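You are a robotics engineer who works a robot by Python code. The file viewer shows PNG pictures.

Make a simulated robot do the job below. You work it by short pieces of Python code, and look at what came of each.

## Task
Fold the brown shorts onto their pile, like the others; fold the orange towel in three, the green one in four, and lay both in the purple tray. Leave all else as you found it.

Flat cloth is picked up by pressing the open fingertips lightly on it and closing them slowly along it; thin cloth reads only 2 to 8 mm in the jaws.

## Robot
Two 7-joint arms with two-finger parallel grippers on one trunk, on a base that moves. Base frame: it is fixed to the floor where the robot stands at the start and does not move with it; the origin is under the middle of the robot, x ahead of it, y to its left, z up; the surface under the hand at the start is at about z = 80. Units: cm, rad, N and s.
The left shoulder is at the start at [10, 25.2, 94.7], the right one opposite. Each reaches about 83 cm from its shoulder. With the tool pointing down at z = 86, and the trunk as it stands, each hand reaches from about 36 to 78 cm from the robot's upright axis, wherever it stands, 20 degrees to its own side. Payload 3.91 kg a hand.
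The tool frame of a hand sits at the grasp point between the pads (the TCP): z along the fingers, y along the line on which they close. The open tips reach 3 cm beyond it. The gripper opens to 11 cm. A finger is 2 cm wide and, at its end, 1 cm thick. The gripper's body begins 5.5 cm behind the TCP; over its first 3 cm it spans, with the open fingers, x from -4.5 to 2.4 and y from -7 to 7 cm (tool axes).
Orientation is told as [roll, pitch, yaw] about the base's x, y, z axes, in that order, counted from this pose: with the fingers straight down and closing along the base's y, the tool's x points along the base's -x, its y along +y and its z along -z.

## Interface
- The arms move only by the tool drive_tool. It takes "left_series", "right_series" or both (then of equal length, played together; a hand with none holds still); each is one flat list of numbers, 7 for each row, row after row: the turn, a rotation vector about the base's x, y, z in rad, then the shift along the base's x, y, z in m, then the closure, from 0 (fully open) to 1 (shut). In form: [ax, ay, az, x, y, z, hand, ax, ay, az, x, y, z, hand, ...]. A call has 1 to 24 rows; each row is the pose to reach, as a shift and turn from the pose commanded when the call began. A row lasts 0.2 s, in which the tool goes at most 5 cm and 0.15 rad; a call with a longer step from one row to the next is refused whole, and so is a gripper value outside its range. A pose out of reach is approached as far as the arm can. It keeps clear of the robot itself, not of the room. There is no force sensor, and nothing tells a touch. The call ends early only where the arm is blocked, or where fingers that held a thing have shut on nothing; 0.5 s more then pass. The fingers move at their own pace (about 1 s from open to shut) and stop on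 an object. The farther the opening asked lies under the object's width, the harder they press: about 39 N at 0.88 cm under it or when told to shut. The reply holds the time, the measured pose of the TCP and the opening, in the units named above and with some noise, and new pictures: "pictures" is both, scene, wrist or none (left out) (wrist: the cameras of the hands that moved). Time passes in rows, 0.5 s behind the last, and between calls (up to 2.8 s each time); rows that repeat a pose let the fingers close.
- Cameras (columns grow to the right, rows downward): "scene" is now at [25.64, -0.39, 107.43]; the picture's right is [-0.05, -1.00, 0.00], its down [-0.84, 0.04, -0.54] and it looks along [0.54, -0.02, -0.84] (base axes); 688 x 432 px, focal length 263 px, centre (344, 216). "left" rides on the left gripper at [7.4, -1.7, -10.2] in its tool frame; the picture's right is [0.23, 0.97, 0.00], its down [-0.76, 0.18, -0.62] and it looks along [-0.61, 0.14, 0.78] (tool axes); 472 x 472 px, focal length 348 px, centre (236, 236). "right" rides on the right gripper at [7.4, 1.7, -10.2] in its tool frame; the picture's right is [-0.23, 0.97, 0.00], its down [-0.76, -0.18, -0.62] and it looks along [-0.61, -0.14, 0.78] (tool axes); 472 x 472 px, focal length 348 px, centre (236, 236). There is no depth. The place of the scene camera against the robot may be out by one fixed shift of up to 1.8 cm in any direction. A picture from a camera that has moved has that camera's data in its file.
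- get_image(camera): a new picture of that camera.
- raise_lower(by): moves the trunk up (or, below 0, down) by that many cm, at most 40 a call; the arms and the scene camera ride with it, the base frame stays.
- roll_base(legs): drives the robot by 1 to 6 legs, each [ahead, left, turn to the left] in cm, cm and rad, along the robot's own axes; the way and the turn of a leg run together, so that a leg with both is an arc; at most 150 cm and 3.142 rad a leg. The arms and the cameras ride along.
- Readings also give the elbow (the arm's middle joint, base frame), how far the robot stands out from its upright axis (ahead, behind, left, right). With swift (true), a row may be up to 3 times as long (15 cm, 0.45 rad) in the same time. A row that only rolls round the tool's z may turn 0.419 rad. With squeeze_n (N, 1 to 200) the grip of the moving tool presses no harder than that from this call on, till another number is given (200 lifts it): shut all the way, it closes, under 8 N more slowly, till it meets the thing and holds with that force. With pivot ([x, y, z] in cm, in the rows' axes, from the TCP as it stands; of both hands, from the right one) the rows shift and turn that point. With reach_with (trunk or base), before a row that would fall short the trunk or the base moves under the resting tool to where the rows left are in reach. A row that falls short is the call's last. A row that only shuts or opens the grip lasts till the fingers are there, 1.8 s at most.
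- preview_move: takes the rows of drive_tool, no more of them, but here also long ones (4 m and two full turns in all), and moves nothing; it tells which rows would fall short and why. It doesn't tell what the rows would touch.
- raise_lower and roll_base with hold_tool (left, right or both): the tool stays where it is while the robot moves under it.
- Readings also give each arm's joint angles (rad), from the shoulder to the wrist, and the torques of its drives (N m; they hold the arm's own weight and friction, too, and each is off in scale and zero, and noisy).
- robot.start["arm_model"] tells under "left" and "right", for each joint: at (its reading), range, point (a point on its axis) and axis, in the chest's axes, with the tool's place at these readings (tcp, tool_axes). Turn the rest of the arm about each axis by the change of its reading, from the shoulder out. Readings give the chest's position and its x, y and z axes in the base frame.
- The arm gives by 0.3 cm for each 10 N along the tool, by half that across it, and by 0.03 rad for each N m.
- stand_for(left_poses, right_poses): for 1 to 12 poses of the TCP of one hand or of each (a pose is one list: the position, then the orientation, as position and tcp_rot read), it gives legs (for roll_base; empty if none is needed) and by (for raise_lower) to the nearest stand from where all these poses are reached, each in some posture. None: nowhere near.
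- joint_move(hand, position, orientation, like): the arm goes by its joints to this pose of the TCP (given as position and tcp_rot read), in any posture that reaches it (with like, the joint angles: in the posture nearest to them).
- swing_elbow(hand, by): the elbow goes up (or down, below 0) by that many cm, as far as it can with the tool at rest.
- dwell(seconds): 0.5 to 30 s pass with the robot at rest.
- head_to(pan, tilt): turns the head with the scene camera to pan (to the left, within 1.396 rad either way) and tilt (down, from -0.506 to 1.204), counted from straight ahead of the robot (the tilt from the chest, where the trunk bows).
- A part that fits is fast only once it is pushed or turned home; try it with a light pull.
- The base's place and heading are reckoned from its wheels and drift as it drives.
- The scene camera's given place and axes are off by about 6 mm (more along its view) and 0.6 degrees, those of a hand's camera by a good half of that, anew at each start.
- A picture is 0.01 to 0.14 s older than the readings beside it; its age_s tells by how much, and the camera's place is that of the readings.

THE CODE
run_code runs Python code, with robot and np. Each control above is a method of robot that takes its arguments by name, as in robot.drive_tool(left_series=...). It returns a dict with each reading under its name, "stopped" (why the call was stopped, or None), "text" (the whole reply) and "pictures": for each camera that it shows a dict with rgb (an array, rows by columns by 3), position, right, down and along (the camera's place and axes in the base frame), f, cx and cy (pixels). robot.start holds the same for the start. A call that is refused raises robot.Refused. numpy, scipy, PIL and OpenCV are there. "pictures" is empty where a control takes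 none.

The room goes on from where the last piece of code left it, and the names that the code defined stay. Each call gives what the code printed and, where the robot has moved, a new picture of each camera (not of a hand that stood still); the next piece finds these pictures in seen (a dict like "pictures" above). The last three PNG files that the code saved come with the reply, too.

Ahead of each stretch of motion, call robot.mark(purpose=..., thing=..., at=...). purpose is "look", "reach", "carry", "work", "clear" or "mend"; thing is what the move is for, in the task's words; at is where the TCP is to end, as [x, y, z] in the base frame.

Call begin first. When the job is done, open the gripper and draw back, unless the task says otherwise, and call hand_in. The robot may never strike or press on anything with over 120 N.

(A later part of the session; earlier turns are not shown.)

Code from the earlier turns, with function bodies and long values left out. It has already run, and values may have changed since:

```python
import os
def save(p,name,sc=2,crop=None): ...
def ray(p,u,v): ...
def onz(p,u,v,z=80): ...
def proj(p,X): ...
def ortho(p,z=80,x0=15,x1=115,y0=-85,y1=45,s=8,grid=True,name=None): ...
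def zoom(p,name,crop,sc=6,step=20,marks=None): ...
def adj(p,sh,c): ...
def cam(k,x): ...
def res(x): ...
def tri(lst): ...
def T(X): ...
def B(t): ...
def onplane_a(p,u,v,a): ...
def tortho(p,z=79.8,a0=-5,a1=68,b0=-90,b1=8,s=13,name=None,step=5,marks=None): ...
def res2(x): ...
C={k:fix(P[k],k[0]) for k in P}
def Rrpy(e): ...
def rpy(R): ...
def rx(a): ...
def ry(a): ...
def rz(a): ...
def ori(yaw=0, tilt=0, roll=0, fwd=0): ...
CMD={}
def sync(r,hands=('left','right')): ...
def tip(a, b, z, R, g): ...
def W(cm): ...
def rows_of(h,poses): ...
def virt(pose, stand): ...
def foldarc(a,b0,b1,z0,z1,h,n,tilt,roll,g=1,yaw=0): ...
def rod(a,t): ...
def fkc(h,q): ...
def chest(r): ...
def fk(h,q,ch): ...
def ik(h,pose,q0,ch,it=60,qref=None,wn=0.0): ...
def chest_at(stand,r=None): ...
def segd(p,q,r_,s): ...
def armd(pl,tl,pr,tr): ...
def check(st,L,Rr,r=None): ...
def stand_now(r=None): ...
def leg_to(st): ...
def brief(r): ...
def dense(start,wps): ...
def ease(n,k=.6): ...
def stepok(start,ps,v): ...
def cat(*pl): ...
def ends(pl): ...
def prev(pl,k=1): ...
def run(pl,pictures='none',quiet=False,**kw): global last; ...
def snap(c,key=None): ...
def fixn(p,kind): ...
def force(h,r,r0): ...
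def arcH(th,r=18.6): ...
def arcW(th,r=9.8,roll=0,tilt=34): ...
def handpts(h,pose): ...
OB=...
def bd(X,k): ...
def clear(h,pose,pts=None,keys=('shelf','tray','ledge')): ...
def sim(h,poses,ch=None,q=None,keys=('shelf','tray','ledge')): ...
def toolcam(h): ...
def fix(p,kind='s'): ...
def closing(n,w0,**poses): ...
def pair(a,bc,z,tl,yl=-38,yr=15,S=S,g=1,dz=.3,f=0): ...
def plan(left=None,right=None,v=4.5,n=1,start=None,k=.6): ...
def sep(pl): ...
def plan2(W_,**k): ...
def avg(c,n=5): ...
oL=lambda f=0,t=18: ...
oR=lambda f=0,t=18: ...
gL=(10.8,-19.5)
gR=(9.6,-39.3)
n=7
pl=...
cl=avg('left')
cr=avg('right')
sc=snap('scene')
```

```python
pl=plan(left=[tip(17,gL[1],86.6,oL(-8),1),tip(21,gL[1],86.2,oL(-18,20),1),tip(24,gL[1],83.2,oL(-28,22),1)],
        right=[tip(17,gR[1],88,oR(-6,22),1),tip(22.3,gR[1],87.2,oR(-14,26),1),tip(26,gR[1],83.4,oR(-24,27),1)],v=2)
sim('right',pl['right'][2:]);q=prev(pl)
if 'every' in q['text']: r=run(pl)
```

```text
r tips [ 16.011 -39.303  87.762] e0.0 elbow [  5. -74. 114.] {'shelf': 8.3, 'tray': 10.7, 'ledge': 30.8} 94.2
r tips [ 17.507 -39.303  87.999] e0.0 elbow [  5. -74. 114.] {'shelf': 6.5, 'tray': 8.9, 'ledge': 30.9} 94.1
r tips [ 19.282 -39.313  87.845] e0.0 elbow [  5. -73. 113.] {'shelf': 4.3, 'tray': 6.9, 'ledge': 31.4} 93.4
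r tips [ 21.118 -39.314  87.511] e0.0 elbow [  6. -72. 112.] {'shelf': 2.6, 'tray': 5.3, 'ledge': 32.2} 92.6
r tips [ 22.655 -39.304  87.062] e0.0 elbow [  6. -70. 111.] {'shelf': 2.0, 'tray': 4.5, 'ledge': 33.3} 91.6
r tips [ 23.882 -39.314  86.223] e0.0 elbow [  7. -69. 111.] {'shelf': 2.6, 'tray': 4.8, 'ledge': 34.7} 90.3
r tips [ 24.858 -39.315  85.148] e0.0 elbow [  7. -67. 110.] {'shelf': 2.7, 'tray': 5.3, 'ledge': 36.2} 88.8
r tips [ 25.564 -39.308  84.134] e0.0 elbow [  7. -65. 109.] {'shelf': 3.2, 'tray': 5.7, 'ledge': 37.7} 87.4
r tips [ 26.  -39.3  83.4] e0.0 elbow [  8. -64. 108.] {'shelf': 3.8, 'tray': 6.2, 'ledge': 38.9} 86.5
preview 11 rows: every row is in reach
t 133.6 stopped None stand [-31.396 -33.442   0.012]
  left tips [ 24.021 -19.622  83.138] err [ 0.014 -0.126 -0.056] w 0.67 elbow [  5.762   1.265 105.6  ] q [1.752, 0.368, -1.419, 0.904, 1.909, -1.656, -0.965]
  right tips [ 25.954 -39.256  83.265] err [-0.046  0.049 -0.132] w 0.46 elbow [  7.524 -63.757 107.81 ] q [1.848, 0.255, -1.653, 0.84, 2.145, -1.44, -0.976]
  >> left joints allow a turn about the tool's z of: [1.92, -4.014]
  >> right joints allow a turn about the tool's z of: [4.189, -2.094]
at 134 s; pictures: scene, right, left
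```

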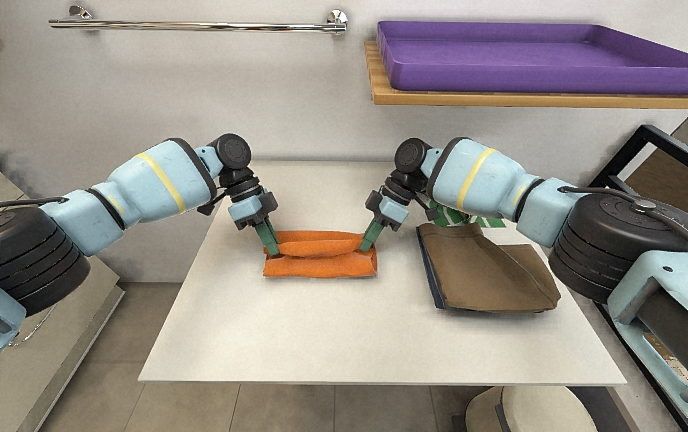

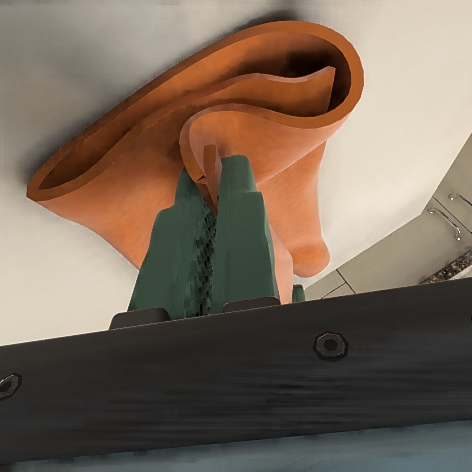

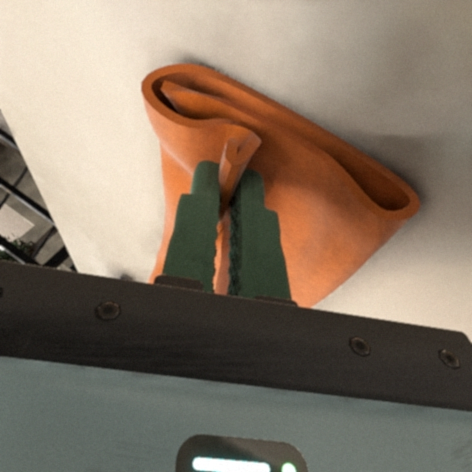

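```python
p1=plan(left=[tip(26,gL[1],83.2,oL(-22,22),W(3.6)),tip(31.5,gL[1],83.0,oL(-6,22),W(4))],
        right=[tip(27.9,gR[1],83.4,oR(-18,27),W(3.6)),tip(32,gR[1],83.3,oR(-4,27),W(4))],v=1.2)
p2=plan(left=[tip(31,-17,87,oL(8,22),W(4.5)),tip(24,-12,90,oL(10,20),W(5))],right=[tip(31,-41,87,oR(10,27),W(4.5)),tip(24,-44,90.5,oR(12,22),W(5))],v=3,start=ends(p1))
pl=cat(p1,p2);sim('right',pl['right'][::2]);q=prev(pl)
if 'every' in q['text']:
    r=run(pl)
    sc=snap('scene');tortho(sc,z=81.8,a0=10,a1=40,b0=-48,b1=-10,s=26,step=2,name='a.png')
```

```text
r tips [ 26.654 -39.3    83.407] e0.0 elbow [  8. -64. 108.] {'shelf': 3.6, 'tray': 6.0, 'ledge': 38.8} 86.8
r tips [ 28.734 -39.3    83.374] e0.0 elbow [  8. -64. 108.] {'shelf': 3.0, 'tray': 5.5, 'ledge': 38.6} 87.8
r tips [ 30.813 -39.3    83.32 ] e0.0 elbow [  8. -65. 109.] {'shelf': 2.7, 'tray': 5.2, 'ledge': 38.3} 88.7
r tips [ 32.  -39.3  83.3] e0.0 elbow [  8. -65. 109.] {'shelf': 2.7, 'tray': 5.2, 'ledge': 37.9} 89.3
r tips [ 31.893 -40.109  85.184] e0.0 elbow [  7. -69. 111.] {'shelf': 2.2, 'tray': 4.8, 'ledge': 34.8} 91.3
r tips [ 30.034 -41.563  87.863] e0.0 elbow [  5. -73. 113.] {'shelf': 1.6, 'tray': 4.2, 'ledge': 31.6} 93.1
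r tips [ 25.613 -43.417  89.945] e0.0 elbow [  3. -76. 116.] {'shelf': 4.4, 'tray': 6.8, 'ledge': 29.6} 95.3
preview 14 rows: every row is in reach
t 137.1 stopped None stand [-31.393 -33.452   0.012]
  left tips [ 24.027 -11.945  89.893] err [ 0.012  0.044 -0.106] w 5.05 elbow [ -2.576  16.235 110.58 ] q [1.862, 0.901, -1.457, 1.745, 1.576, -1.197, -0.791]
  right tips [ 23.995 -44.116  90.319] err [-0.003 -0.115 -0.181] w 5.1 elbow [  2.663 -77.384 116.49 ] q [2.145, 0.691, -1.84, 1.772, 1.635, -0.929, -0.548]
  >> left joints allow a turn about the tool's z of: [2.094, -3.665]
  >> right joints allow a turn about the tool's z of: [3.491, -2.443]
at 137 s; pictures: scene, right, left, a.png
```

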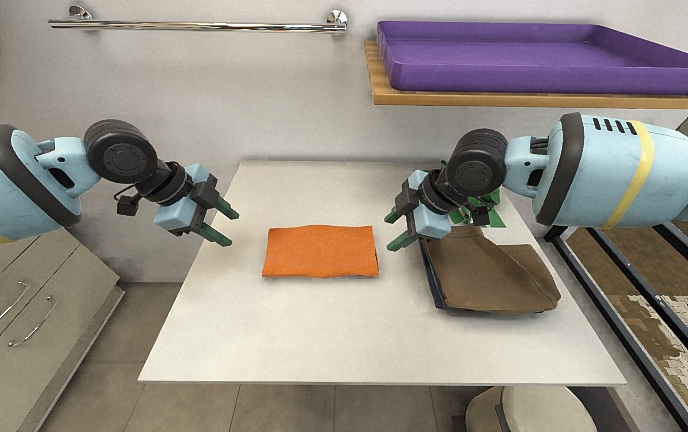

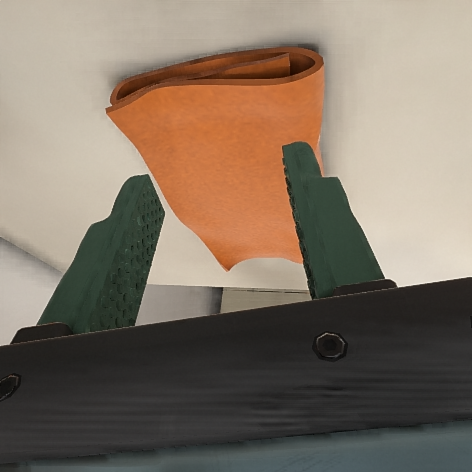

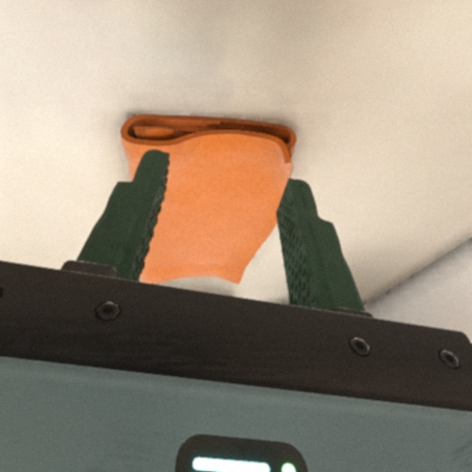

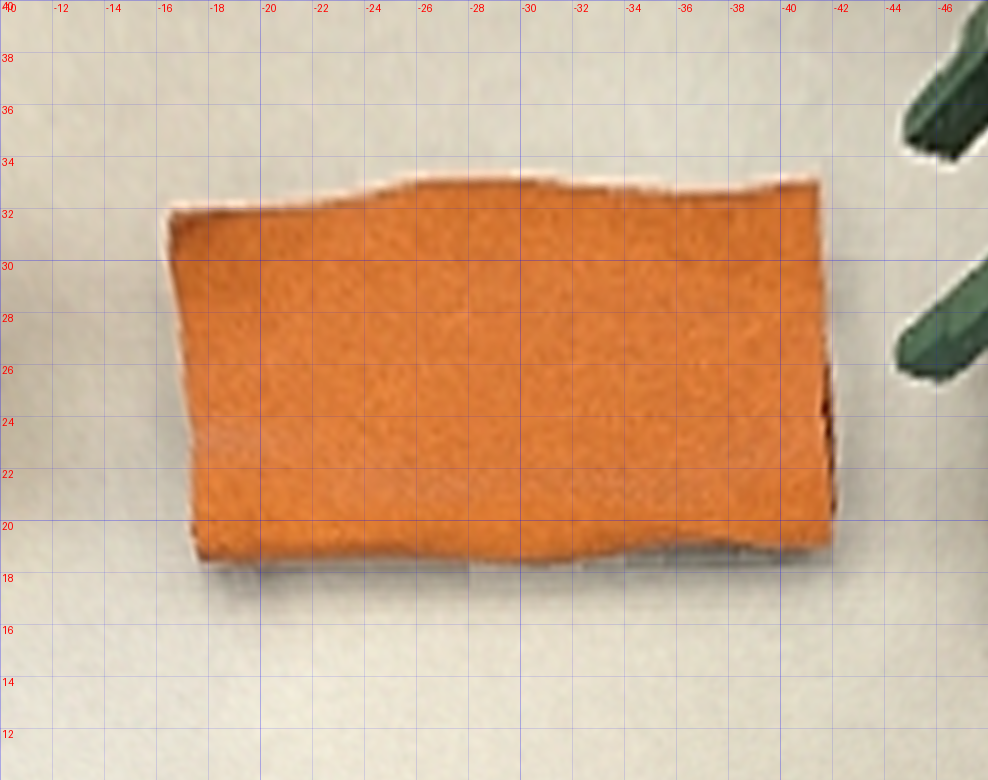

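```python
fs=sorted(os.listdir('pics'));print(len(fs),fs[-24:])
sc=C['s11']
print('pedal',[T(onz(C['s10'],u,v,2)) for u,v in((384,361),(390,385),(402,382))],'bin foot',[T(onz(C['s10'],u,v,1)) for u,v in((397,357),(405,385),(425,396))])
print('lid',[T(onz(C['s10'],u,v,42)) for u,v in((412,335),(425,365),(455,381),(488,345))])
print('wheels s0',[onz(C['s0'],u,v,20) for u,v in((250,430),(297,427),(373,423),(420,424))])
print('tray s11',[T(onz(sc,u,v,118.4)) for u,v in((376,22),(390,63),(598,23))],'s10',[T(onz(C['s10'],u,v,118.4)) for u,v in((190,30),(486,13))])
```

```text
388 ['184_right.json', '184_right.png', '185_right.json', '185_right.png', '186_right.json', '186_right.png', '187_right.json', '187_right.png', '188_scene.json', '188_scene.png', '191_left.json', '191_left.png', '191_right.json', '191_right.png', '191_scene.json', '191_scene.png', '194_scene.json', '194_scene.png', '195_left.json', '195_left.png', '195_right.json', '195_right.png', '195_scene.json', '195_scene.png']
pedal [array([  4.839, -77.419,   2.   ]), array([ -4.17 , -76.738,   2.   ]), array([ -4.416, -81.977,   2.   ])] bin foot [array([  5.081, -83.769,   1.   ]), array([ -5.625, -83.009,   1.   ]), array([-11.207, -89.416,   1.   ])]
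lid [array([  2.722, -80.67 ,  42.   ]), array([ -6.09 , -80.902,  42.   ]), array([-11.98, -87.46,  42.  ]), array([  -5.889, -102.499,   42.   ])]
wheels s0 [array([16.708, 22.315, 20.   ]), array([16.759, 10.186, 20.   ]), array([16.667, -9.754, 20.   ]), array([ 15.89 , -22.131,  20.   ])]
tray s11 [array([ 59.612, -41.049, 118.4  ]), array([ 31.356, -40.793, 118.4  ]), array([ 62.581, -91.541, 118.4  ])] s10 [array([ 32.198, -41.854, 118.4  ]), array([ 33.052, -91.451, 118.4  ])]
at 137 s; pictures: none, as the robot has not moved
```

```python
robot.mark(purpose='reach',thing='orange towel',at=B([25,-19,83]).tolist())
oL=lambda t=28,ro=-5:ori(0,t,ro);oR=lambda t=28,ro=5:ori(0,t,ro)
gL=(26.1,-19.0);gR=(26.5,-40.0)
pl=plan(left=[tip(25,-17.5,85.5,ori(-12,26,-4),W(5.2)),tip(*gL,80.75,oL(),W(5.2))],right=[tip(25.3,-41,86,ori(12,26,4),W(5.2)),tip(*gR,81.1,oR(),W(5.2))],v=2.5)
sim('right',pl['right'][::3]);q=prev(pl)
if 'every' in q['text']: r=run(pl)
```

```text
r tips [ 24.029 -43.952  90.501] e0.0 elbow [  3. -77. 117.] {'shelf': 6.1, 'tray': 8.4, 'ledge': 29.2} 95.9
r tips [ 24.209 -43.584  90.297] e0.0 elbow [  3. -77. 117.] {'shelf': 6.6, 'tray': 9.1, 'ledge': 29.5} 95.8
r tips [ 24.532 -42.797  89.386] e0.0 elbow [  3. -76. 117.] {'shelf': 8.1, 'tray': 10.7, 'ledge': 30.3} 95.3
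r tips [ 24.972 -41.733  87.576] e0.0 elbow [  5. -74. 115.] {'shelf': 10.6, 'tray': 13.0, 'ledge': 31.6} 93.9
r tips [ 25.638 -40.682  84.671] e0.0 elbow [  6. -71. 113.] {'shelf': 11.9, 'tray': 14.3, 'ledge': 33.1} 90.6
preview 15 rows: every row is in reach
t 140.6 stopped None stand [-31.405 -33.445   0.012]
  left tips [ 26.034 -18.97   80.915] err [-0.074  0.028  0.161] w 5.05 elbow [  0.939   9.595 103.5  ] q [1.632, 0.642, -1.487, 1.81, 0.787, -1.241, 1.279]
  right tips [ 26.466 -40.081  81.382] err [-0.035 -0.082  0.281] w 5.1 elbow [  6.466 -69.429 110.39 ] q [1.932, 0.426, -1.855, 1.717, 0.92, -1.112, 1.548]
  >> left joints allow a turn about the tool's z of: [4.887, -2.793]
  >> right joints allow a turn about the tool's z of: [2.618, -4.887]
at 141 s; pictures: scene, right, left
```

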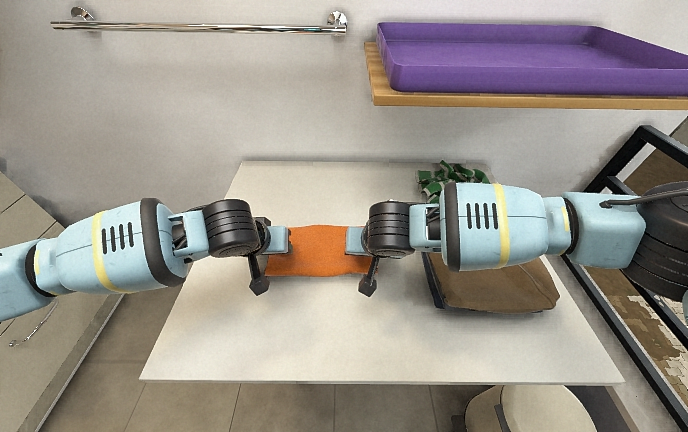

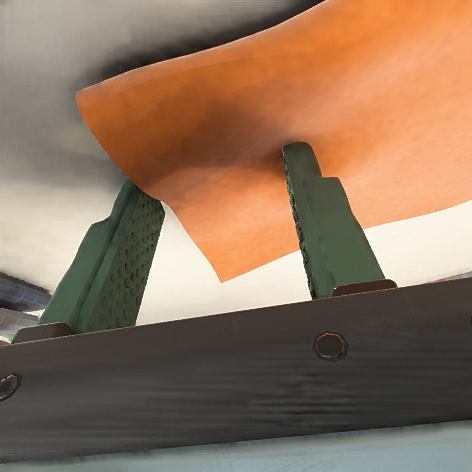

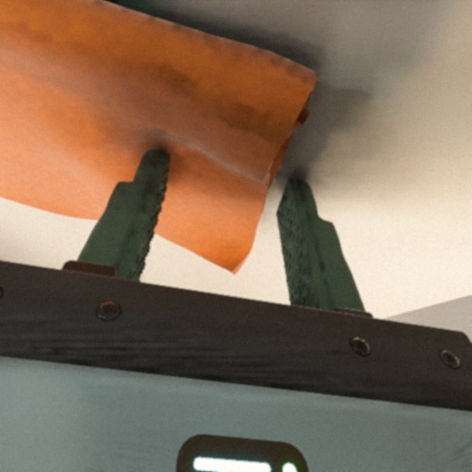

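```python
robot.mark(purpose='carry',thing='orange towel',at=B([42,-46,119]).tolist())
n=8
pl={'left':[tip(gL[0],gL[1]-1.9*(i+1)/n,80.55-.15*(i+1)/n,oL(),W(5.1*(1-(i+1)/n))) for i in range(n)],
    'right':[tip(gR[0],gR[1]+1.9*(i+1)/n,81.05-.15*(i+1)/n,oR(),W(5.1*(1-(i+1)/n))) for i in range(n)]}
for h in pl: pl[h]+=[pl[h][-1]]
r=run(pl)
r=run(plan(left=[tip(24.5,-20.8,87,oL(),1)],right=[tip(24.9,-38.2,87.5,oR(),1)],v=2))
```

```text
t 142.6 stopped None stand [-31.393 -33.452   0.012]
  left tips [ 26.079 -20.858  81.028] err [-0.051  0.051  0.611] w 1.19 elbow [  1.706   8.268 103.11 ] q [1.627, 0.597, -1.482, 1.796, 0.766, -1.26, 1.304]
  right tips [ 26.47  -38.216  81.455] err [-0.055 -0.114  0.541] w 0.99 elbow [  6.947 -67.853 110.   ] q [1.92, 0.375, -1.841, 1.688, 0.909, -1.133, 1.567]
  >> left joints allow a turn about the tool's z of: [4.887, -2.793]
  >> right joints allow a turn about the tool's z of: [2.618, -4.887]
t 144.1 stopped None stand [-31.396 -33.442   0.012]
  left tips [ 24.541 -20.749  86.911] err [ 0.041  0.057 -0.089] w 1.04 elbow [  2.031   9.379 105.81 ] q [1.724, 0.634, -1.433, 1.923, 0.88, -1.388, 1.318]
  right tips [ 24.82  -38.23   87.349] err [-0.075 -0.031 -0.149] w 0.99 elbow [  6.879 -69.113 113.4  ] q [2.032, 0.415, -1.791, 1.817, 1.018, -1.232, 1.573]
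  >> left joints allow a turn about the tool's z of: [4.887, -2.793]
  >> right joints allow a turn about the tool's z of: [2.618, -4.887]
at 144 s; pictures: scene, right, left
```

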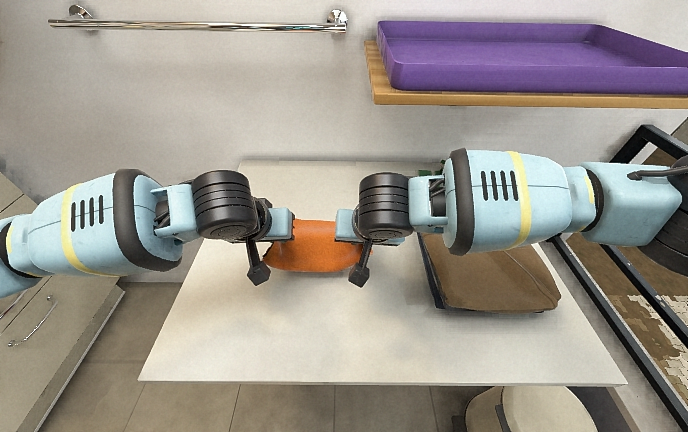

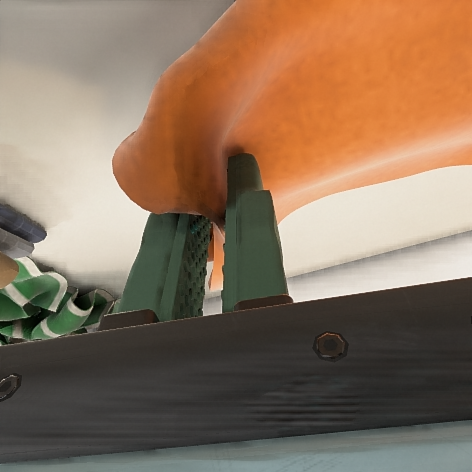

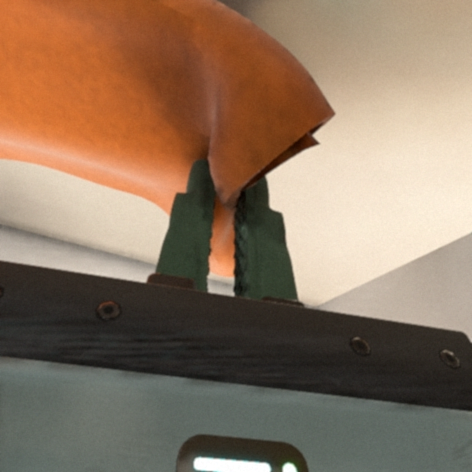

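```python
S2=17.5
def pk(a,bc,z,t=28,g=1): return tip(a,bc+S2/2,z,oL(t),g),tip(a+.4,bc-S2/2,z+.45,oR(t),g)
st=(-31,-53,0)
PL=[pk(21,-49,126),pk(34,-54,125.5),pk(43.5,-55.5,122,32),pk(44,-55.5,116,32)]
q=robot.preview_move(left_series=rows_of('left',[virt(p[0],st) for p in PL]),right_series=rows_of('right',[virt(p[1],st) for p in PL]));print(q['text'][:500])
pl=plan2([pk(22,-29.5,97),pk(20.5,-29.5,112),pk(20.5,-29.5,126)],v=4);sim('right',pl['right'][::2]);q2=prev(pl)
if 'every' in q['text'] and 'every' in q2['text']:
    r=run(pl)
    r=robot.roll_base(legs=[leg_to(st)]);last=r;sync(r);brief(r)
```

```text
left hand would fall short: row 3 (row 3: the arm is stretched; short by 0.6 cm and 0.0 rad; another posture of the arm reaches the last pose; with reach_with the robot looks for a place from which the rows are in reach)
r tips [ 24.422 -38.211  89.037] e0.0 elbow [  7. -69. 114.] {'shelf': 11.9, 'tray': 14.2, 'ledge': 35.5} 94.8
r tips [ 23.049 -38.241  94.062] e0.0 elbow [  6. -70. 117.] {'shelf': 10.9, 'tray': 13.4, 'ledge': 36.0} 99.8
r tips [ 21.889 -38.252 100.946] e0.0 elbow [  6. -70. 121.] {'shelf': 8.9, 'tray': 11.2, 'ledge': 37.5} 106.7
r tips [ 21.029 -38.251 108.727] e0.0 elbow [  5. -70. 125.] {'shelf': 9.3, 'tray': 11.3, 'ledge': 39.8} 114.5
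r tips [ 20.9   -38.25  116.261] e0.0 elbow [  4. -69. 128.] {'shelf': 9.0, 'tray': 10.5, 'ledge': 42.6} 122.0
r tips [ 20.9   -38.25  122.514] e0.0 elbow [  2. -68. 131.] {'shelf': 12.0, 'tray': 11.4, 'ledge': 45.2} 128.3
r tips [ 20.9  -38.25 126.45] e0.0 elbow [  2. -66. 133.] {'shelf': 15.0, 'tray': 13.4, 'ledge': 45.8} 132.2
preview 13 rows: every row is in reach
at 144 s; pictures: scene
```

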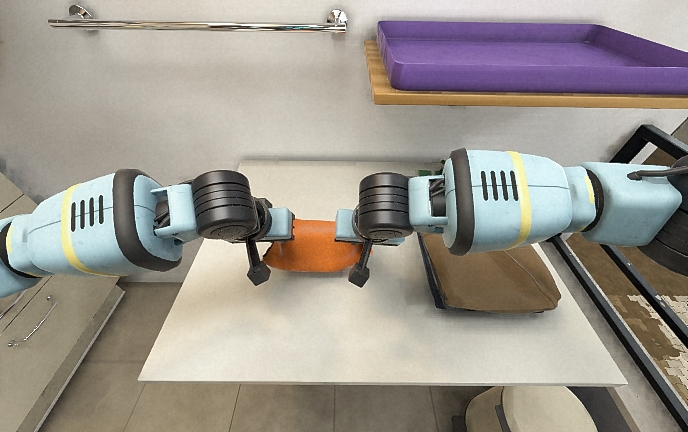

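```python
st=(-28.8,-53.5,0)
PL=[pk(21,-49,126),pk(34,-54,125.5,30),pk(43.5,-55.5,122.5,33),pk(44,-55.5,116,32)]
q=robot.preview_move(left_series=rows_of('left',[virt(p[0],st) for p in PL]),right_series=rows_of('right',[virt(p[1],st) for p in PL]));print(q['text'][:500])
if 'every' in q['text']:
    r=run(pl)
    r=robot.head_to(pan=0.0,tilt=0.6)
    r=robot.roll_base(legs=[leg_to(st)]);last=r;sync(r);brief(r)
```

```text
every row is in reach
t 147.2 stopped None stand [-31.393 -33.452   0.012]
  left tips [ 20.524 -20.741 125.921] err [ 0.024  0.015 -0.079] w 1.04 elbow [  1.131   5.838 129.3  ] q [2.519, 0.511, -1.244, 1.628, 1.627, -1.822, 1.169]
  right tips [ 20.861 -38.276 126.294] err [-0.021 -0.048 -0.149] w 0.99 elbow [  1.685 -66.665 132.7  ] q [2.621, 0.34, -1.382, 1.503, 1.689, -1.724, 1.236]
  >> left joints allow a turn about the tool's z of: [4.014, -1.745]
  >> right joints allow a turn about the tool's z of: [1.745, -4.189]
t 151.6 stopped None stand [-28.569 -53.096  -0.007]
  left tips [ 22.999 -41.446 125.87 ] err [0. 0. 0.] w 1.04 elbow [  3.965 -14.621 129.3  ] q [2.517, 0.51, -1.244, 1.63, 1.627, -1.822, 1.173]
  right tips [ 23.165 -58.917 126.315] err [0. 0. 0.] w 0.99 elbow [  3.697 -87.146 132.68 ] q [2.621, 0.34, -1.382, 1.503, 1.689, -1.726, 1.236]
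at 152 s; pictures: scene, right, left
```

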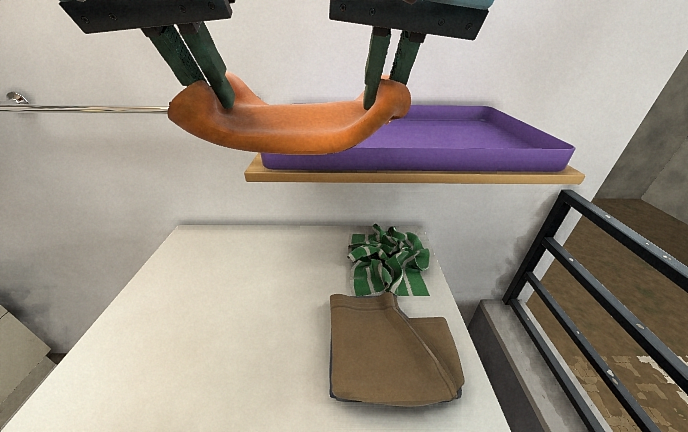

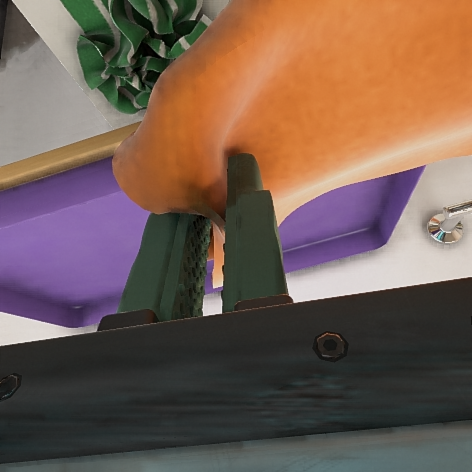

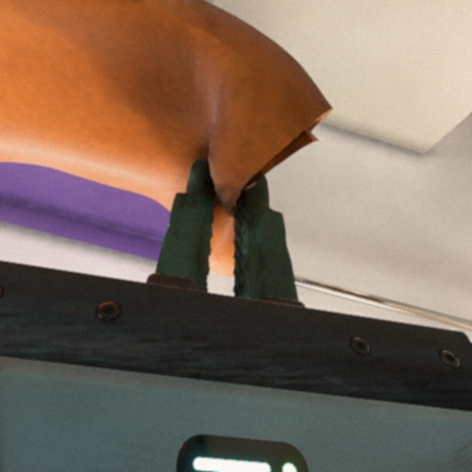

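```python
sc=snap('scene','s12');cr=snap('right');cl=snap('left')
print('shelf',T(onz(sc,246,182,112.7)),T(onz(sc,581,184,112.7)),'table BL',T(onz(sc,178,225,80)),'pile',T(onz(sc,330,397,81)))
print('packet low',onplane_a(sc,300,154,17.5),onplane_a(sc,168,112,19))
print('rim FR',T(tri([(sc,(574,149)),(C['s9'],(220,168)),(C['s10'],(486,13))])),'rim BR',T(tri([(sc,(492,106)),(C['s9'],(150,152)),(C['s11'],(598,23))])))
print('floor BL',T(onz(cr,384,248,114.8)),'floor BR',T(onz(cr,80,307,114.8)),T(onz(sc,484,120,114.8)))
tortho(sc,z=118.3,a0=25,a1=68,b0=-98,b1=-34,s=16,step=2,name='a.png');tortho(cr,z=114.8,a0=25,a1=68,b0=-98,b1=-34,s=16,step=2,name='b.png')
```

```text
shelf [ 30.9   -39.332 112.7  ] [ 31.091 -93.981 112.7  ] table BL [63.126 -0.979 80.   ] pile [ 12.518 -52.909  81.   ]
packet low [ 17.5   -50.531 122.724] [ 19.    -38.215 126.153]
rim FR [ 30.727 -89.554 118.829] rim BR [ 63.75  -92.681 117.925]
floor BL [ 75.387 -38.799 114.8  ] floor BR [ 64.582 -92.58  114.8  ] [ 62.289 -91.33  114.8  ]
at 152 s; pictures: a.png, b.png
```

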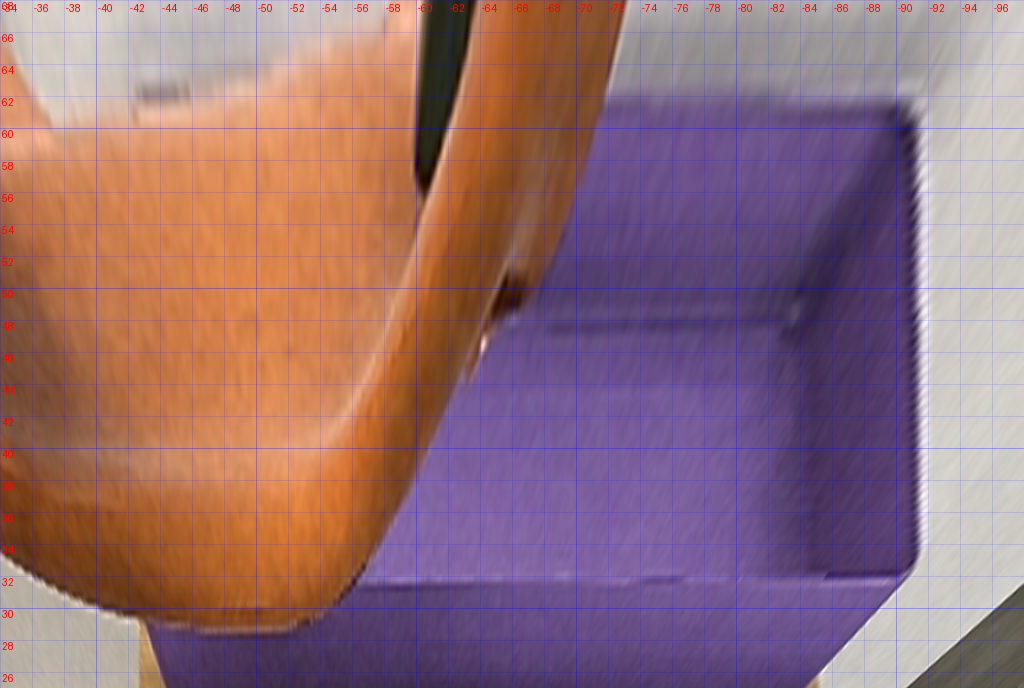

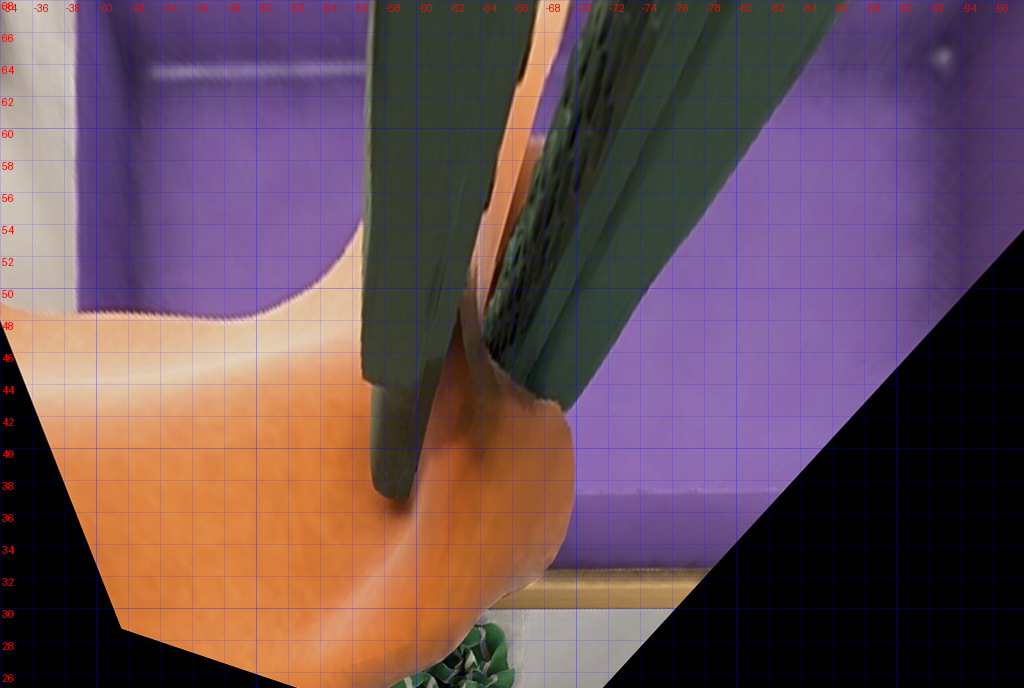

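```python
pl=plan2([pk(33,-54.5,125.8,30),pk(41.5,-56.3,123.8,33),pk(43.2,-56.3,120,32),pk(44,-56.3,116.7,30)],v=3);sim('right',pl['right'][::2]);sim('left',pl['left'][-1:]);q=prev(pl)
if 'every' in q['text']: r=run(pl)
```

```text
r tips [ 24.098 -59.416 126.319] e0.0 elbow [  4. -87. 133.] {'shelf': 13.3, 'tray': 10.9, 'ledge': 27.6} 132.0
r tips [ 27.106 -60.883 126.318] e0.0 elbow [  4. -87. 132.] {'shelf': 12.0, 'tray': 9.2, 'ledge': 27.6} 132.0
r tips [ 31.218 -62.537 126.283] e0.0 elbow [  5. -87. 131.] {'shelf': 11.1, 'tray': 7.4, 'ledge': 27.6} 131.9
r tips [ 36.16  -63.996 126.017] e0.0 elbow [  6. -85. 131.] {'shelf': 10.8, 'tray': 6.8, 'ledge': 27.6} 131.4
r tips [ 41.118 -64.982 124.691] e0.0 elbow [  7. -83. 129.] {'shelf': 9.5, 'tray': 5.5, 'ledge': 27.6} 129.9
r tips [ 43.301 -65.053 121.382] e0.0 elbow [  8. -82. 128.] {'shelf': 6.2, 'tray': 2.2, 'ledge': 27.6} 126.6
r tips [ 44.204 -65.05  118.169] e0.0 elbow [  8. -82. 126.] {'shelf': 3.0, 'tray': 0.0, 'ledge': 27.6} 123.6
l tips [ 44.   -47.55 116.7 ] e0.0 elbow [  9. -30. 125.] {'shelf': 1.5, 'tray': 0.0, 'ledge': 67.7} 122.2
preview 14 rows: every row is in reach
t 154.8 stopped None stand [-28.567 -53.105  -0.007]
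  left tips [ 44.003 -47.544 116.678] err [-0.007  0.007 -0.028] w 1.04 elbow [  9.182 -29.489 124.6  ] q [2.325, 0.058, -1.372, 0.723, 1.339, -1.473, 0.696]
  right tips [ 44.431 -65.069 117.187] err [ 0.039 -0.019  0.042] w 0.99 elbow [  8.446 -81.62  125.71 ] q [2.374, 0.173, -1.496, 0.777, 1.482, -1.431, 0.637]
  >> left joints allow a turn about the tool's z of: [3.665, -2.269]
  >> right joints allow a turn about the tool's z of: [2.269, -3.491]
at 155 s; pictures: scene, right, left
```

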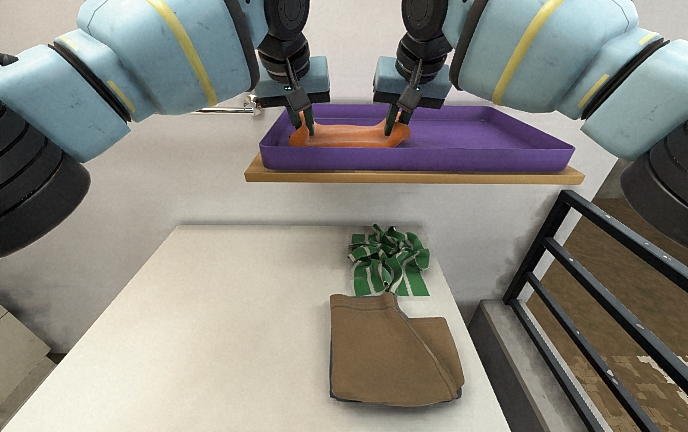

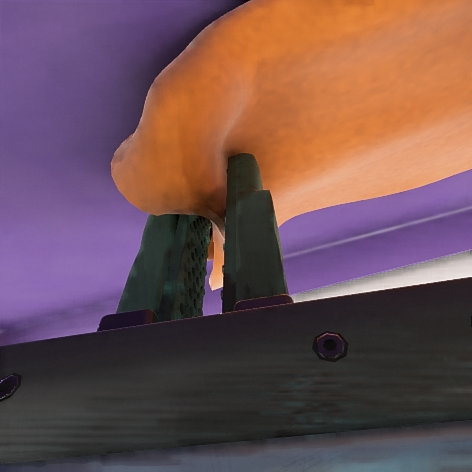

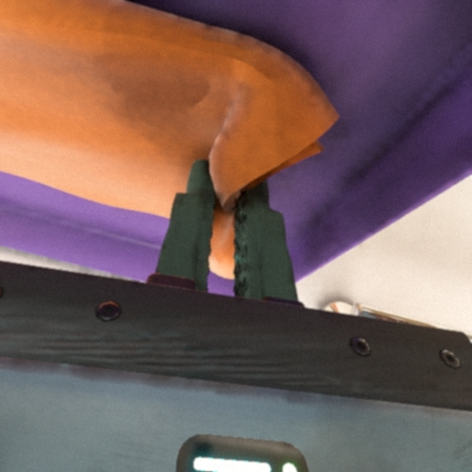

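```python
robot.mark(purpose='clear',thing='orange towel',at=B([22,-44,126]).tolist())
p0={'left':[tip(44,-47.55,116.2,oL(30),1)],'right':[tip(44.4,-65.05,116.6,oR(30),1)]}
p1=plan(left=[tip(44,-46.4,116.3,oL(30),W(4.4))],right=[tip(44.4,-66.9,116.7,oR(30),W(5.2))],n=3,start=ends(p0))
p2=plan(left=[tip(42.3,-46.2,121,oL(31),W(4.6)),tip(35,-46,124,ori(-8,32,-2),W(4.6)),tip(22,-46,123,ori(-20,32),W(4.6))],
        right=[tip(42.7,-67.3,121.4,oR(31),W(5.2)),tip(35,-69,124.3,ori(5,32,2),W(4.8)),tip(22,-72,123,ori(12,32),W(4.6))],start=ends(p1),v=4)
pl=cat(p0,p1,p2);q=prev(pl)
if 'every' in q['text']:
    r=run(pl)
    sc=snap('scene');save(sc,'a.png',5,(250,80,480,190))
```

```text
preview 14 rows: every row is in reach
t 158.0 stopped None stand [-28.576 -53.108  -0.007]
  left tips [ 21.998 -46.058 122.991] err [-0.014 -0.065 -0.014] w 4.67 elbow [  4.918 -15.092 127.79 ] q [2.457, 0.494, -1.239, 1.761, 1.587, -1.693, 0.96]
  right tips [ 21.947 -72.045 123.037] err [-0.055 -0.039  0.036] w 4.76 elbow [ -0.716 -99.692 127.99 ] q [2.564, 0.764, -1.37, 1.848, 1.667, -1.658, 0.909]
  >> left joints allow a turn about the tool's z of: [3.84, -1.92]
  >> right joints allow a turn about the tool's z of: [2.094, -3.84]
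at 158 s; pictures: scene, right, left, a.png
```

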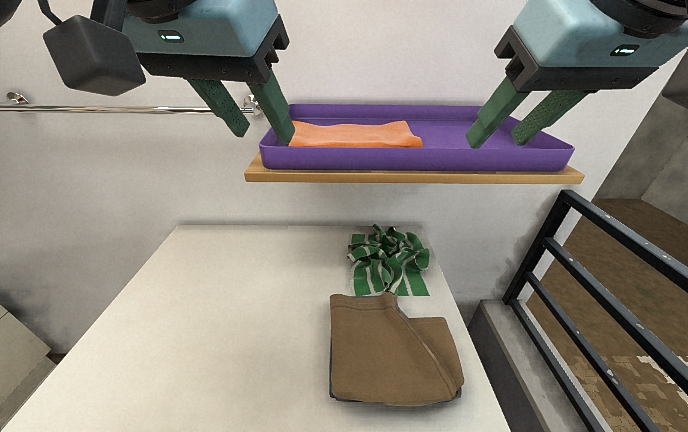

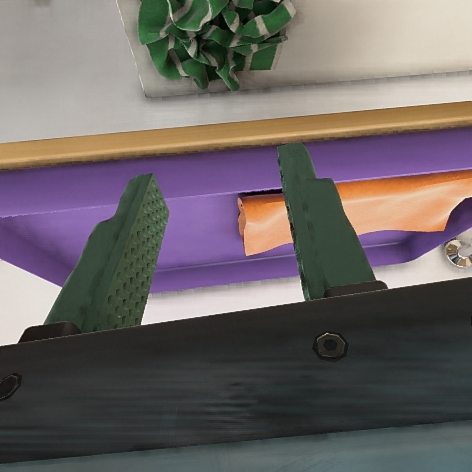

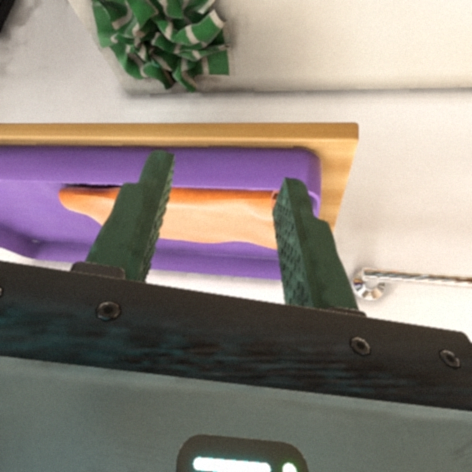

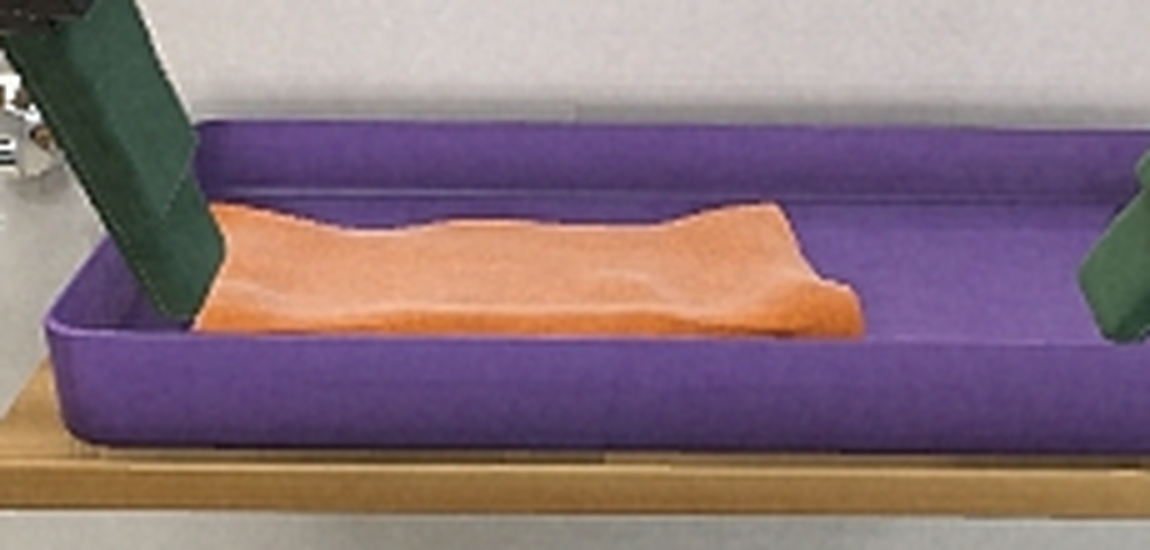

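```python
OB['pile']=([10.5,-77,80],[33.3,-52.3,86.2])
oL=lambda t=23:ori(-24,t);oR=lambda t=23:ori(16,t)
gL=(37.9,-58.8);gR=(37.3,-74.7)
WL=[tip(19,-50,112,oL(38),W(4.2)),tip(25,-54,96,oL(42),W(4.2)),tip(35,-57.6,88.3,oL(38),W(4.2)),tip(37.3,-58.4,84,oL(29),W(4.2))]
WR=[tip(19,-74,112,oR(38),W(4.2)),tip(25,-76,96,oR(42),W(4.2)),tip(34.5,-75.3,88.3,oR(38),W(4.2)),tip(36.8,-74.8,84.2,oR(29),W(4.2))]
pl=plan(left=WL,right=WR,v=4)
fin={'left':[tip(*gL,80.4,oL(),W(4.2))],'right':[tip(*gR,80.8,oR(),W(4.2))]}
al=cat(pl,fin);ks=('shelf','ledge','pile')
sim('left',al['left'][::2]+al['left'][-1:],keys=ks);sim('right',al['right'][::2]+al['right'][-1:],keys=ks);q=prev(al)
```

```text
l tips [ 21.334 -46.513 121.72 ] e0.0 elbow [  5. -15. 127.] {'shelf': 10.9, 'ledge': 64.8, 'pile': 35.2} 126.9
l tips [ 19.721 -48.033 117.795] e0.0 elbow [  6. -14. 126.] {'shelf': 10.0, 'ledge': 61.6, 'pile': 31.1} 122.4
l tips [ 18.966 -49.857 112.473] e0.0 elbow [  6. -14. 123.] {'shelf': 10.0, 'ledge': 58.0, 'pile': 25.7} 116.4
l tips [ 20.285 -51.472 105.883] e0.0 elbow [  8. -15. 119.] {'shelf': 9.2, 'ledge': 54.7, 'pile': 19.0} 109.3
l tips [ 23.171 -53.052  99.026] e0.0 elbow [  9. -16. 115.] {'shelf': 7.7, 'ledge': 52.4, 'pile': 12.2} 102.0
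l tips [ 27.047 -54.901  93.909] e0.0 elbow [  9. -19. 112.] {'shelf': 7.9, 'ledge': 51.3, 'pile': 7.1} 96.9
l tips [ 32.544 -56.774  90.397] e0.0 elbow [ 10. -22. 111.] {'shelf': 6.8, 'ledge': 51.6, 'pile': 3.6} 94.0
l tips [ 35.902 -57.916  86.896] e0.0 elbow [ 10. -26. 110.] {'shelf': 4.8, 'ledge': 51.9, 'pile': 1.0} 91.5
l tips [ 37.3 -58.4  84. ] e0.0 elbow [ 10. -29. 109.] {'shelf': 4.5, 'ledge': 52.1, 'pile': 1.1} 90.1
l tips [ 37.9 -58.8  80.4] e0.0 elbow [ 10. -33. 107.] {'shelf': 5.5, 'ledge': 52.1, 'pile': 0.8} 87.3
r tips [ 21.338 -72.269 121.72 ] e0.0 elbow [  -1. -101.  127.] {'shelf': 11.1, 'ledge': 23.2, 'pile': 35.0} 126.9
r tips [ 19.763 -73.058 117.795] e0.0 elbow [  -3. -103.  125.] {'shelf': 10.2, 'ledge': 20.9, 'pile': 31.0} 122.4
r tips [ 18.981 -73.938 112.473] e0.0 elbow [  -4. -106.  122.] {'shelf': 10.2, 'ledge': 17.6, 'pile': 25.7} 116.4
r tips [ 20.229 -74.866 105.883] e0.0 elbow [  -5. -107.  118.] {'shelf': 10.2, 'ledge': 14.2, 'pile': 19.0} 109.3
r tips [ 23.194 -75.737  99.026] e0.0 elbow [  -5. -107.  115.] {'shelf': 8.6, 'ledge': 11.1, 'pile': 12.2} 102.0
r tips [ 26.941 -76.052  93.898] e0.0 elbow [  -3. -106.  113.] {'shelf': 9.0, 'ledge': 9.2, 'pile': 7.0} 96.9
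r tips [ 32.139 -75.673  90.365] e0.0 elbow [  -0. -103.  112.] {'shelf': 7.8, 'ledge': 8.6, 'pile': 3.5} 93.9
r tips [ 35.384 -75.121  86.944] e0.0 elbow [   2. -100.  111.] {'shelf': 5.5, 'ledge': 8.8, 'pile': 0.8} 91.6
r tips [ 36.8 -74.8  84.2] e0.0 elbow [  4. -98. 111.] {'shelf': 5.0, 'ledge': 9.8, 'pile': 0.7} 90.3
r tips [ 37.3 -74.7  80.8] e0.0 elbow [  6. -95. 110.] {'shelf': 5.6, 'ledge': 10.7, 'pile': 0.3} 87.7
preview 18 rows: every row is in reach
at 158 s; pictures: scene
```

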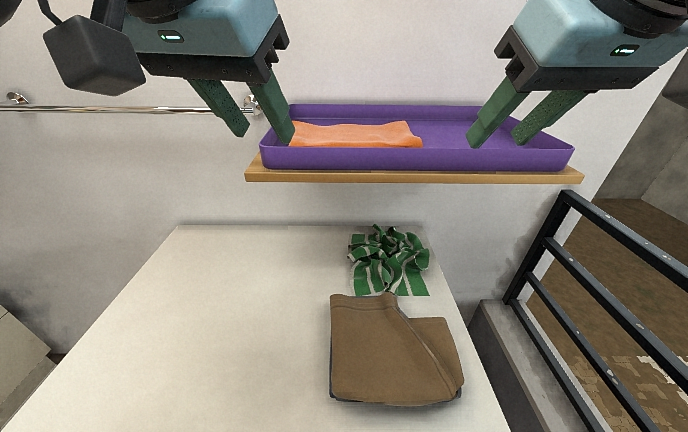

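```python
robot.mark(purpose='reach',thing='green towel',at=B([37,-58.5,83]).tolist())
r=robot.head_to(pan=0.0,tilt=0.8)
r=run(pl)
cl=snap('left');cr=snap('right')
tortho(cl,z=80.2,a0=30,a1=50,b0=-70,b1=-50,s=32,step=1,name='a.png',marks=[gL]);tortho(cr,z=80.6,a0=30,a1=50,b0=-84,b1=-64,s=32,step=1,name='b.png',marks=[gR])
```

```text
t 162.9 stopped None stand [-28.567 -53.105  -0.007]
  left tips [ 37.249 -58.422  84.026] err [-0.054 -0.032  0.026] w 4.35 elbow [ 10.28 -28.99 108.08] q [1.85, 0.073, -1.635, 1.124, 1.091, -1.038, 0.77]
  right tips [ 36.826 -74.821  84.176] err [ 0.028 -0.028 -0.024] w 4.15 elbow [  4.312 -97.941 110.39 ] q [1.902, 0.698, -1.705, 1.52, 1.162, -0.934, 0.686]
  >> left joints allow a turn about the tool's z of: [3.84, -2.793]
  >> right joints allow a turn about the tool's z of: [2.443, -3.84]
at 163 s; pictures: scene, right, left, a.png, b.png
```

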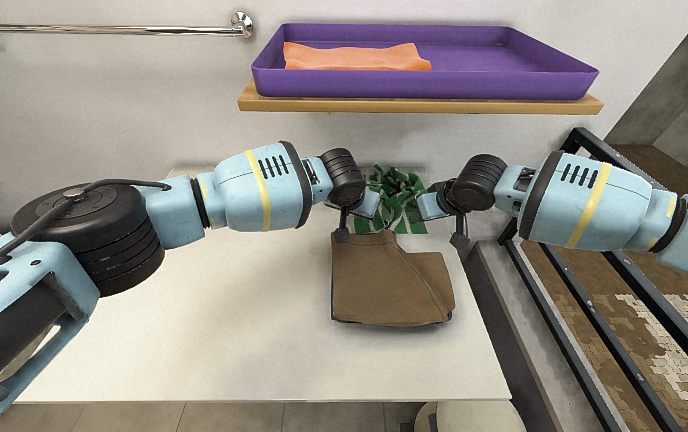

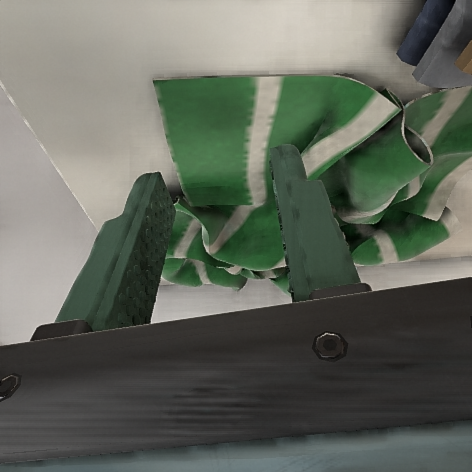

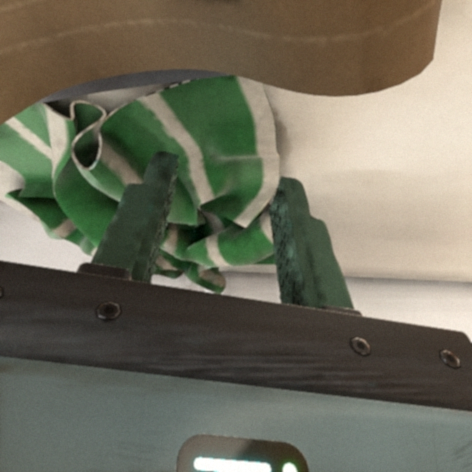

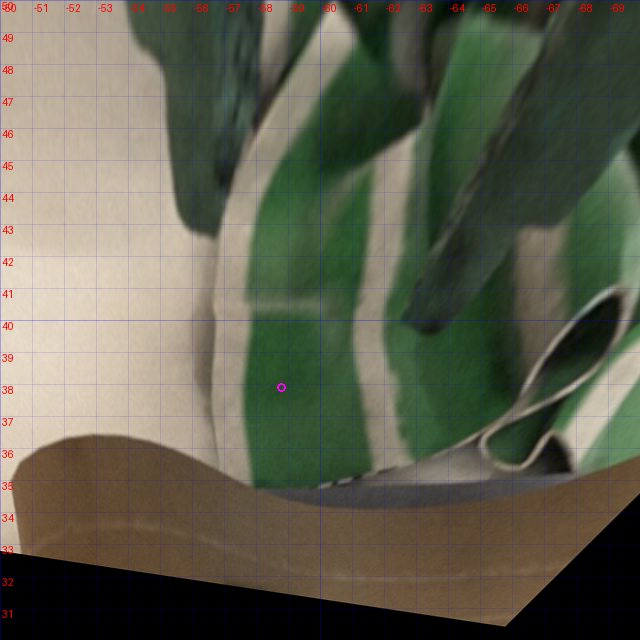

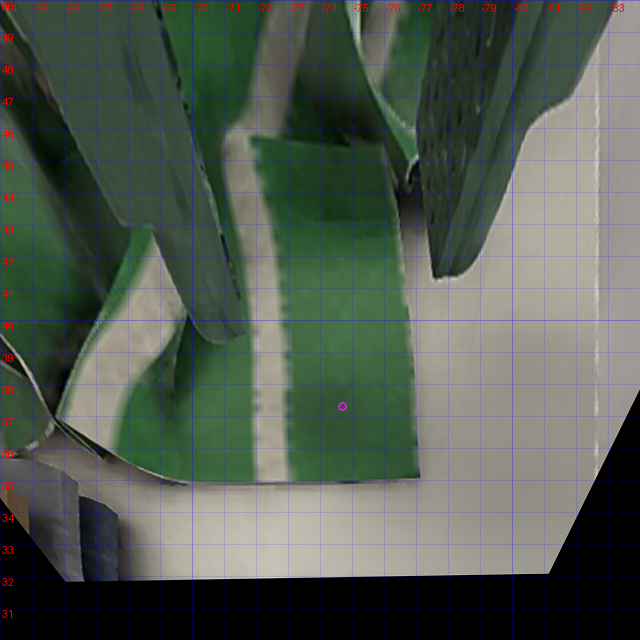

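```python
gL=(38.3,-59.4);gR=(38.1,-74.6)
pl=plan(left=[tip(*gL,80.25,oL(),W(4.4))],right=[tip(*gR,80.65,oR(),W(4.2))],v=1.4);q=prev(pl)
assert 'every' in q['text']
r=run(pl)
ez={h:last[h+'_position'][2]-CMD[h][0][2] for h in CMD};print(ez)
if min(ez.values())>.15:
    robot.mark(purpose='work',thing='green towel',at=B([15,-15,126]).tolist())
    c=closing(8,4.3,left=CMD['left'],right=CMD['right'])
    for h in c: c[h]+=[c[h][-1]]
    r=run(c)
    r=run(plan(left=[tip(38.5,-57.5,85,oL(34),1)],right=[tip(38.3,-74.8,85.4,oR(34),1)],v=2))
```

```text
preview 4 rows: every row is in reach
t 164.1 stopped None stand [-28.576 -53.108  -0.007]
  left tips [ 38.204 -59.412  80.533] err [-0.103 -0.002  0.278] w 4.35 elbow [  9.508 -33.945 106.4  ] q [1.796, -0.075, -1.604, 0.81, 1.197, -1.047, 0.562]
  right tips [ 38.086 -74.609  81.06 ] err [-0.017 -0.014  0.408] w 4.15 elbow [  6.076 -94.885 109.41 ] q [1.881, 0.59, -1.73, 1.319, 1.293, -0.955, 0.557]
  >> left joints allow a turn about the tool's z of: [3.491, -2.618]
  >> right joints allow a turn about the tool's z of: [2.443, -3.491]
{'left': np.float64(0.2784854396426937), 'right': np.float64(0.4084854396426749)}
t 167.4 stopped None stand [-28.567 -53.105  -0.007]
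  left tips [ 38.192 -59.459  80.533] err [-0.119 -0.058  0.278] w 0.26 elbow [  9.423 -33.978 106.4  ] q [1.796, -0.077, -1.604, 0.81, 1.194, -1.051, 0.562]
  right tips [ 38.121 -74.624  81.03 ] err [ 0.02  -0.035  0.378] w 0.23 elbow [  6.076 -94.885 109.33 ] q [1.88, 0.59, -1.726, 1.318, 1.297, -0.955, 0.55]
  >> left joints allow a turn about the tool's z of: [3.491, -2.618]
  >> right joints allow a turn about the tool's z of: [2.443, -3.491]
t 168.8 stopped None stand [-28.567 -53.105  -0.007]
  left tips [ 38.458 -57.567  85.056] err [-0.044 -0.061  0.053] w 0.26 elbow [ 10.324 -27.209 108.38 ] q [1.862, 0.127, -1.651, 1.19, 1.023, -0.97, 0.831]
  right tips [ 38.324 -74.823  85.476] err [ 0.022 -0.03   0.073] w 0.23 elbow [  4.    -98.324 110.39 ] q [1.904, 0.712, -1.696, 1.531, 1.093, -0.873, 0.73]
  >> left joints allow a turn about the tool's z of: [4.014, -2.793]
  >> right joints allow a turn about the tool's z of: [2.443, -4.014]
at 169 s; pictures: scene, right, left
```

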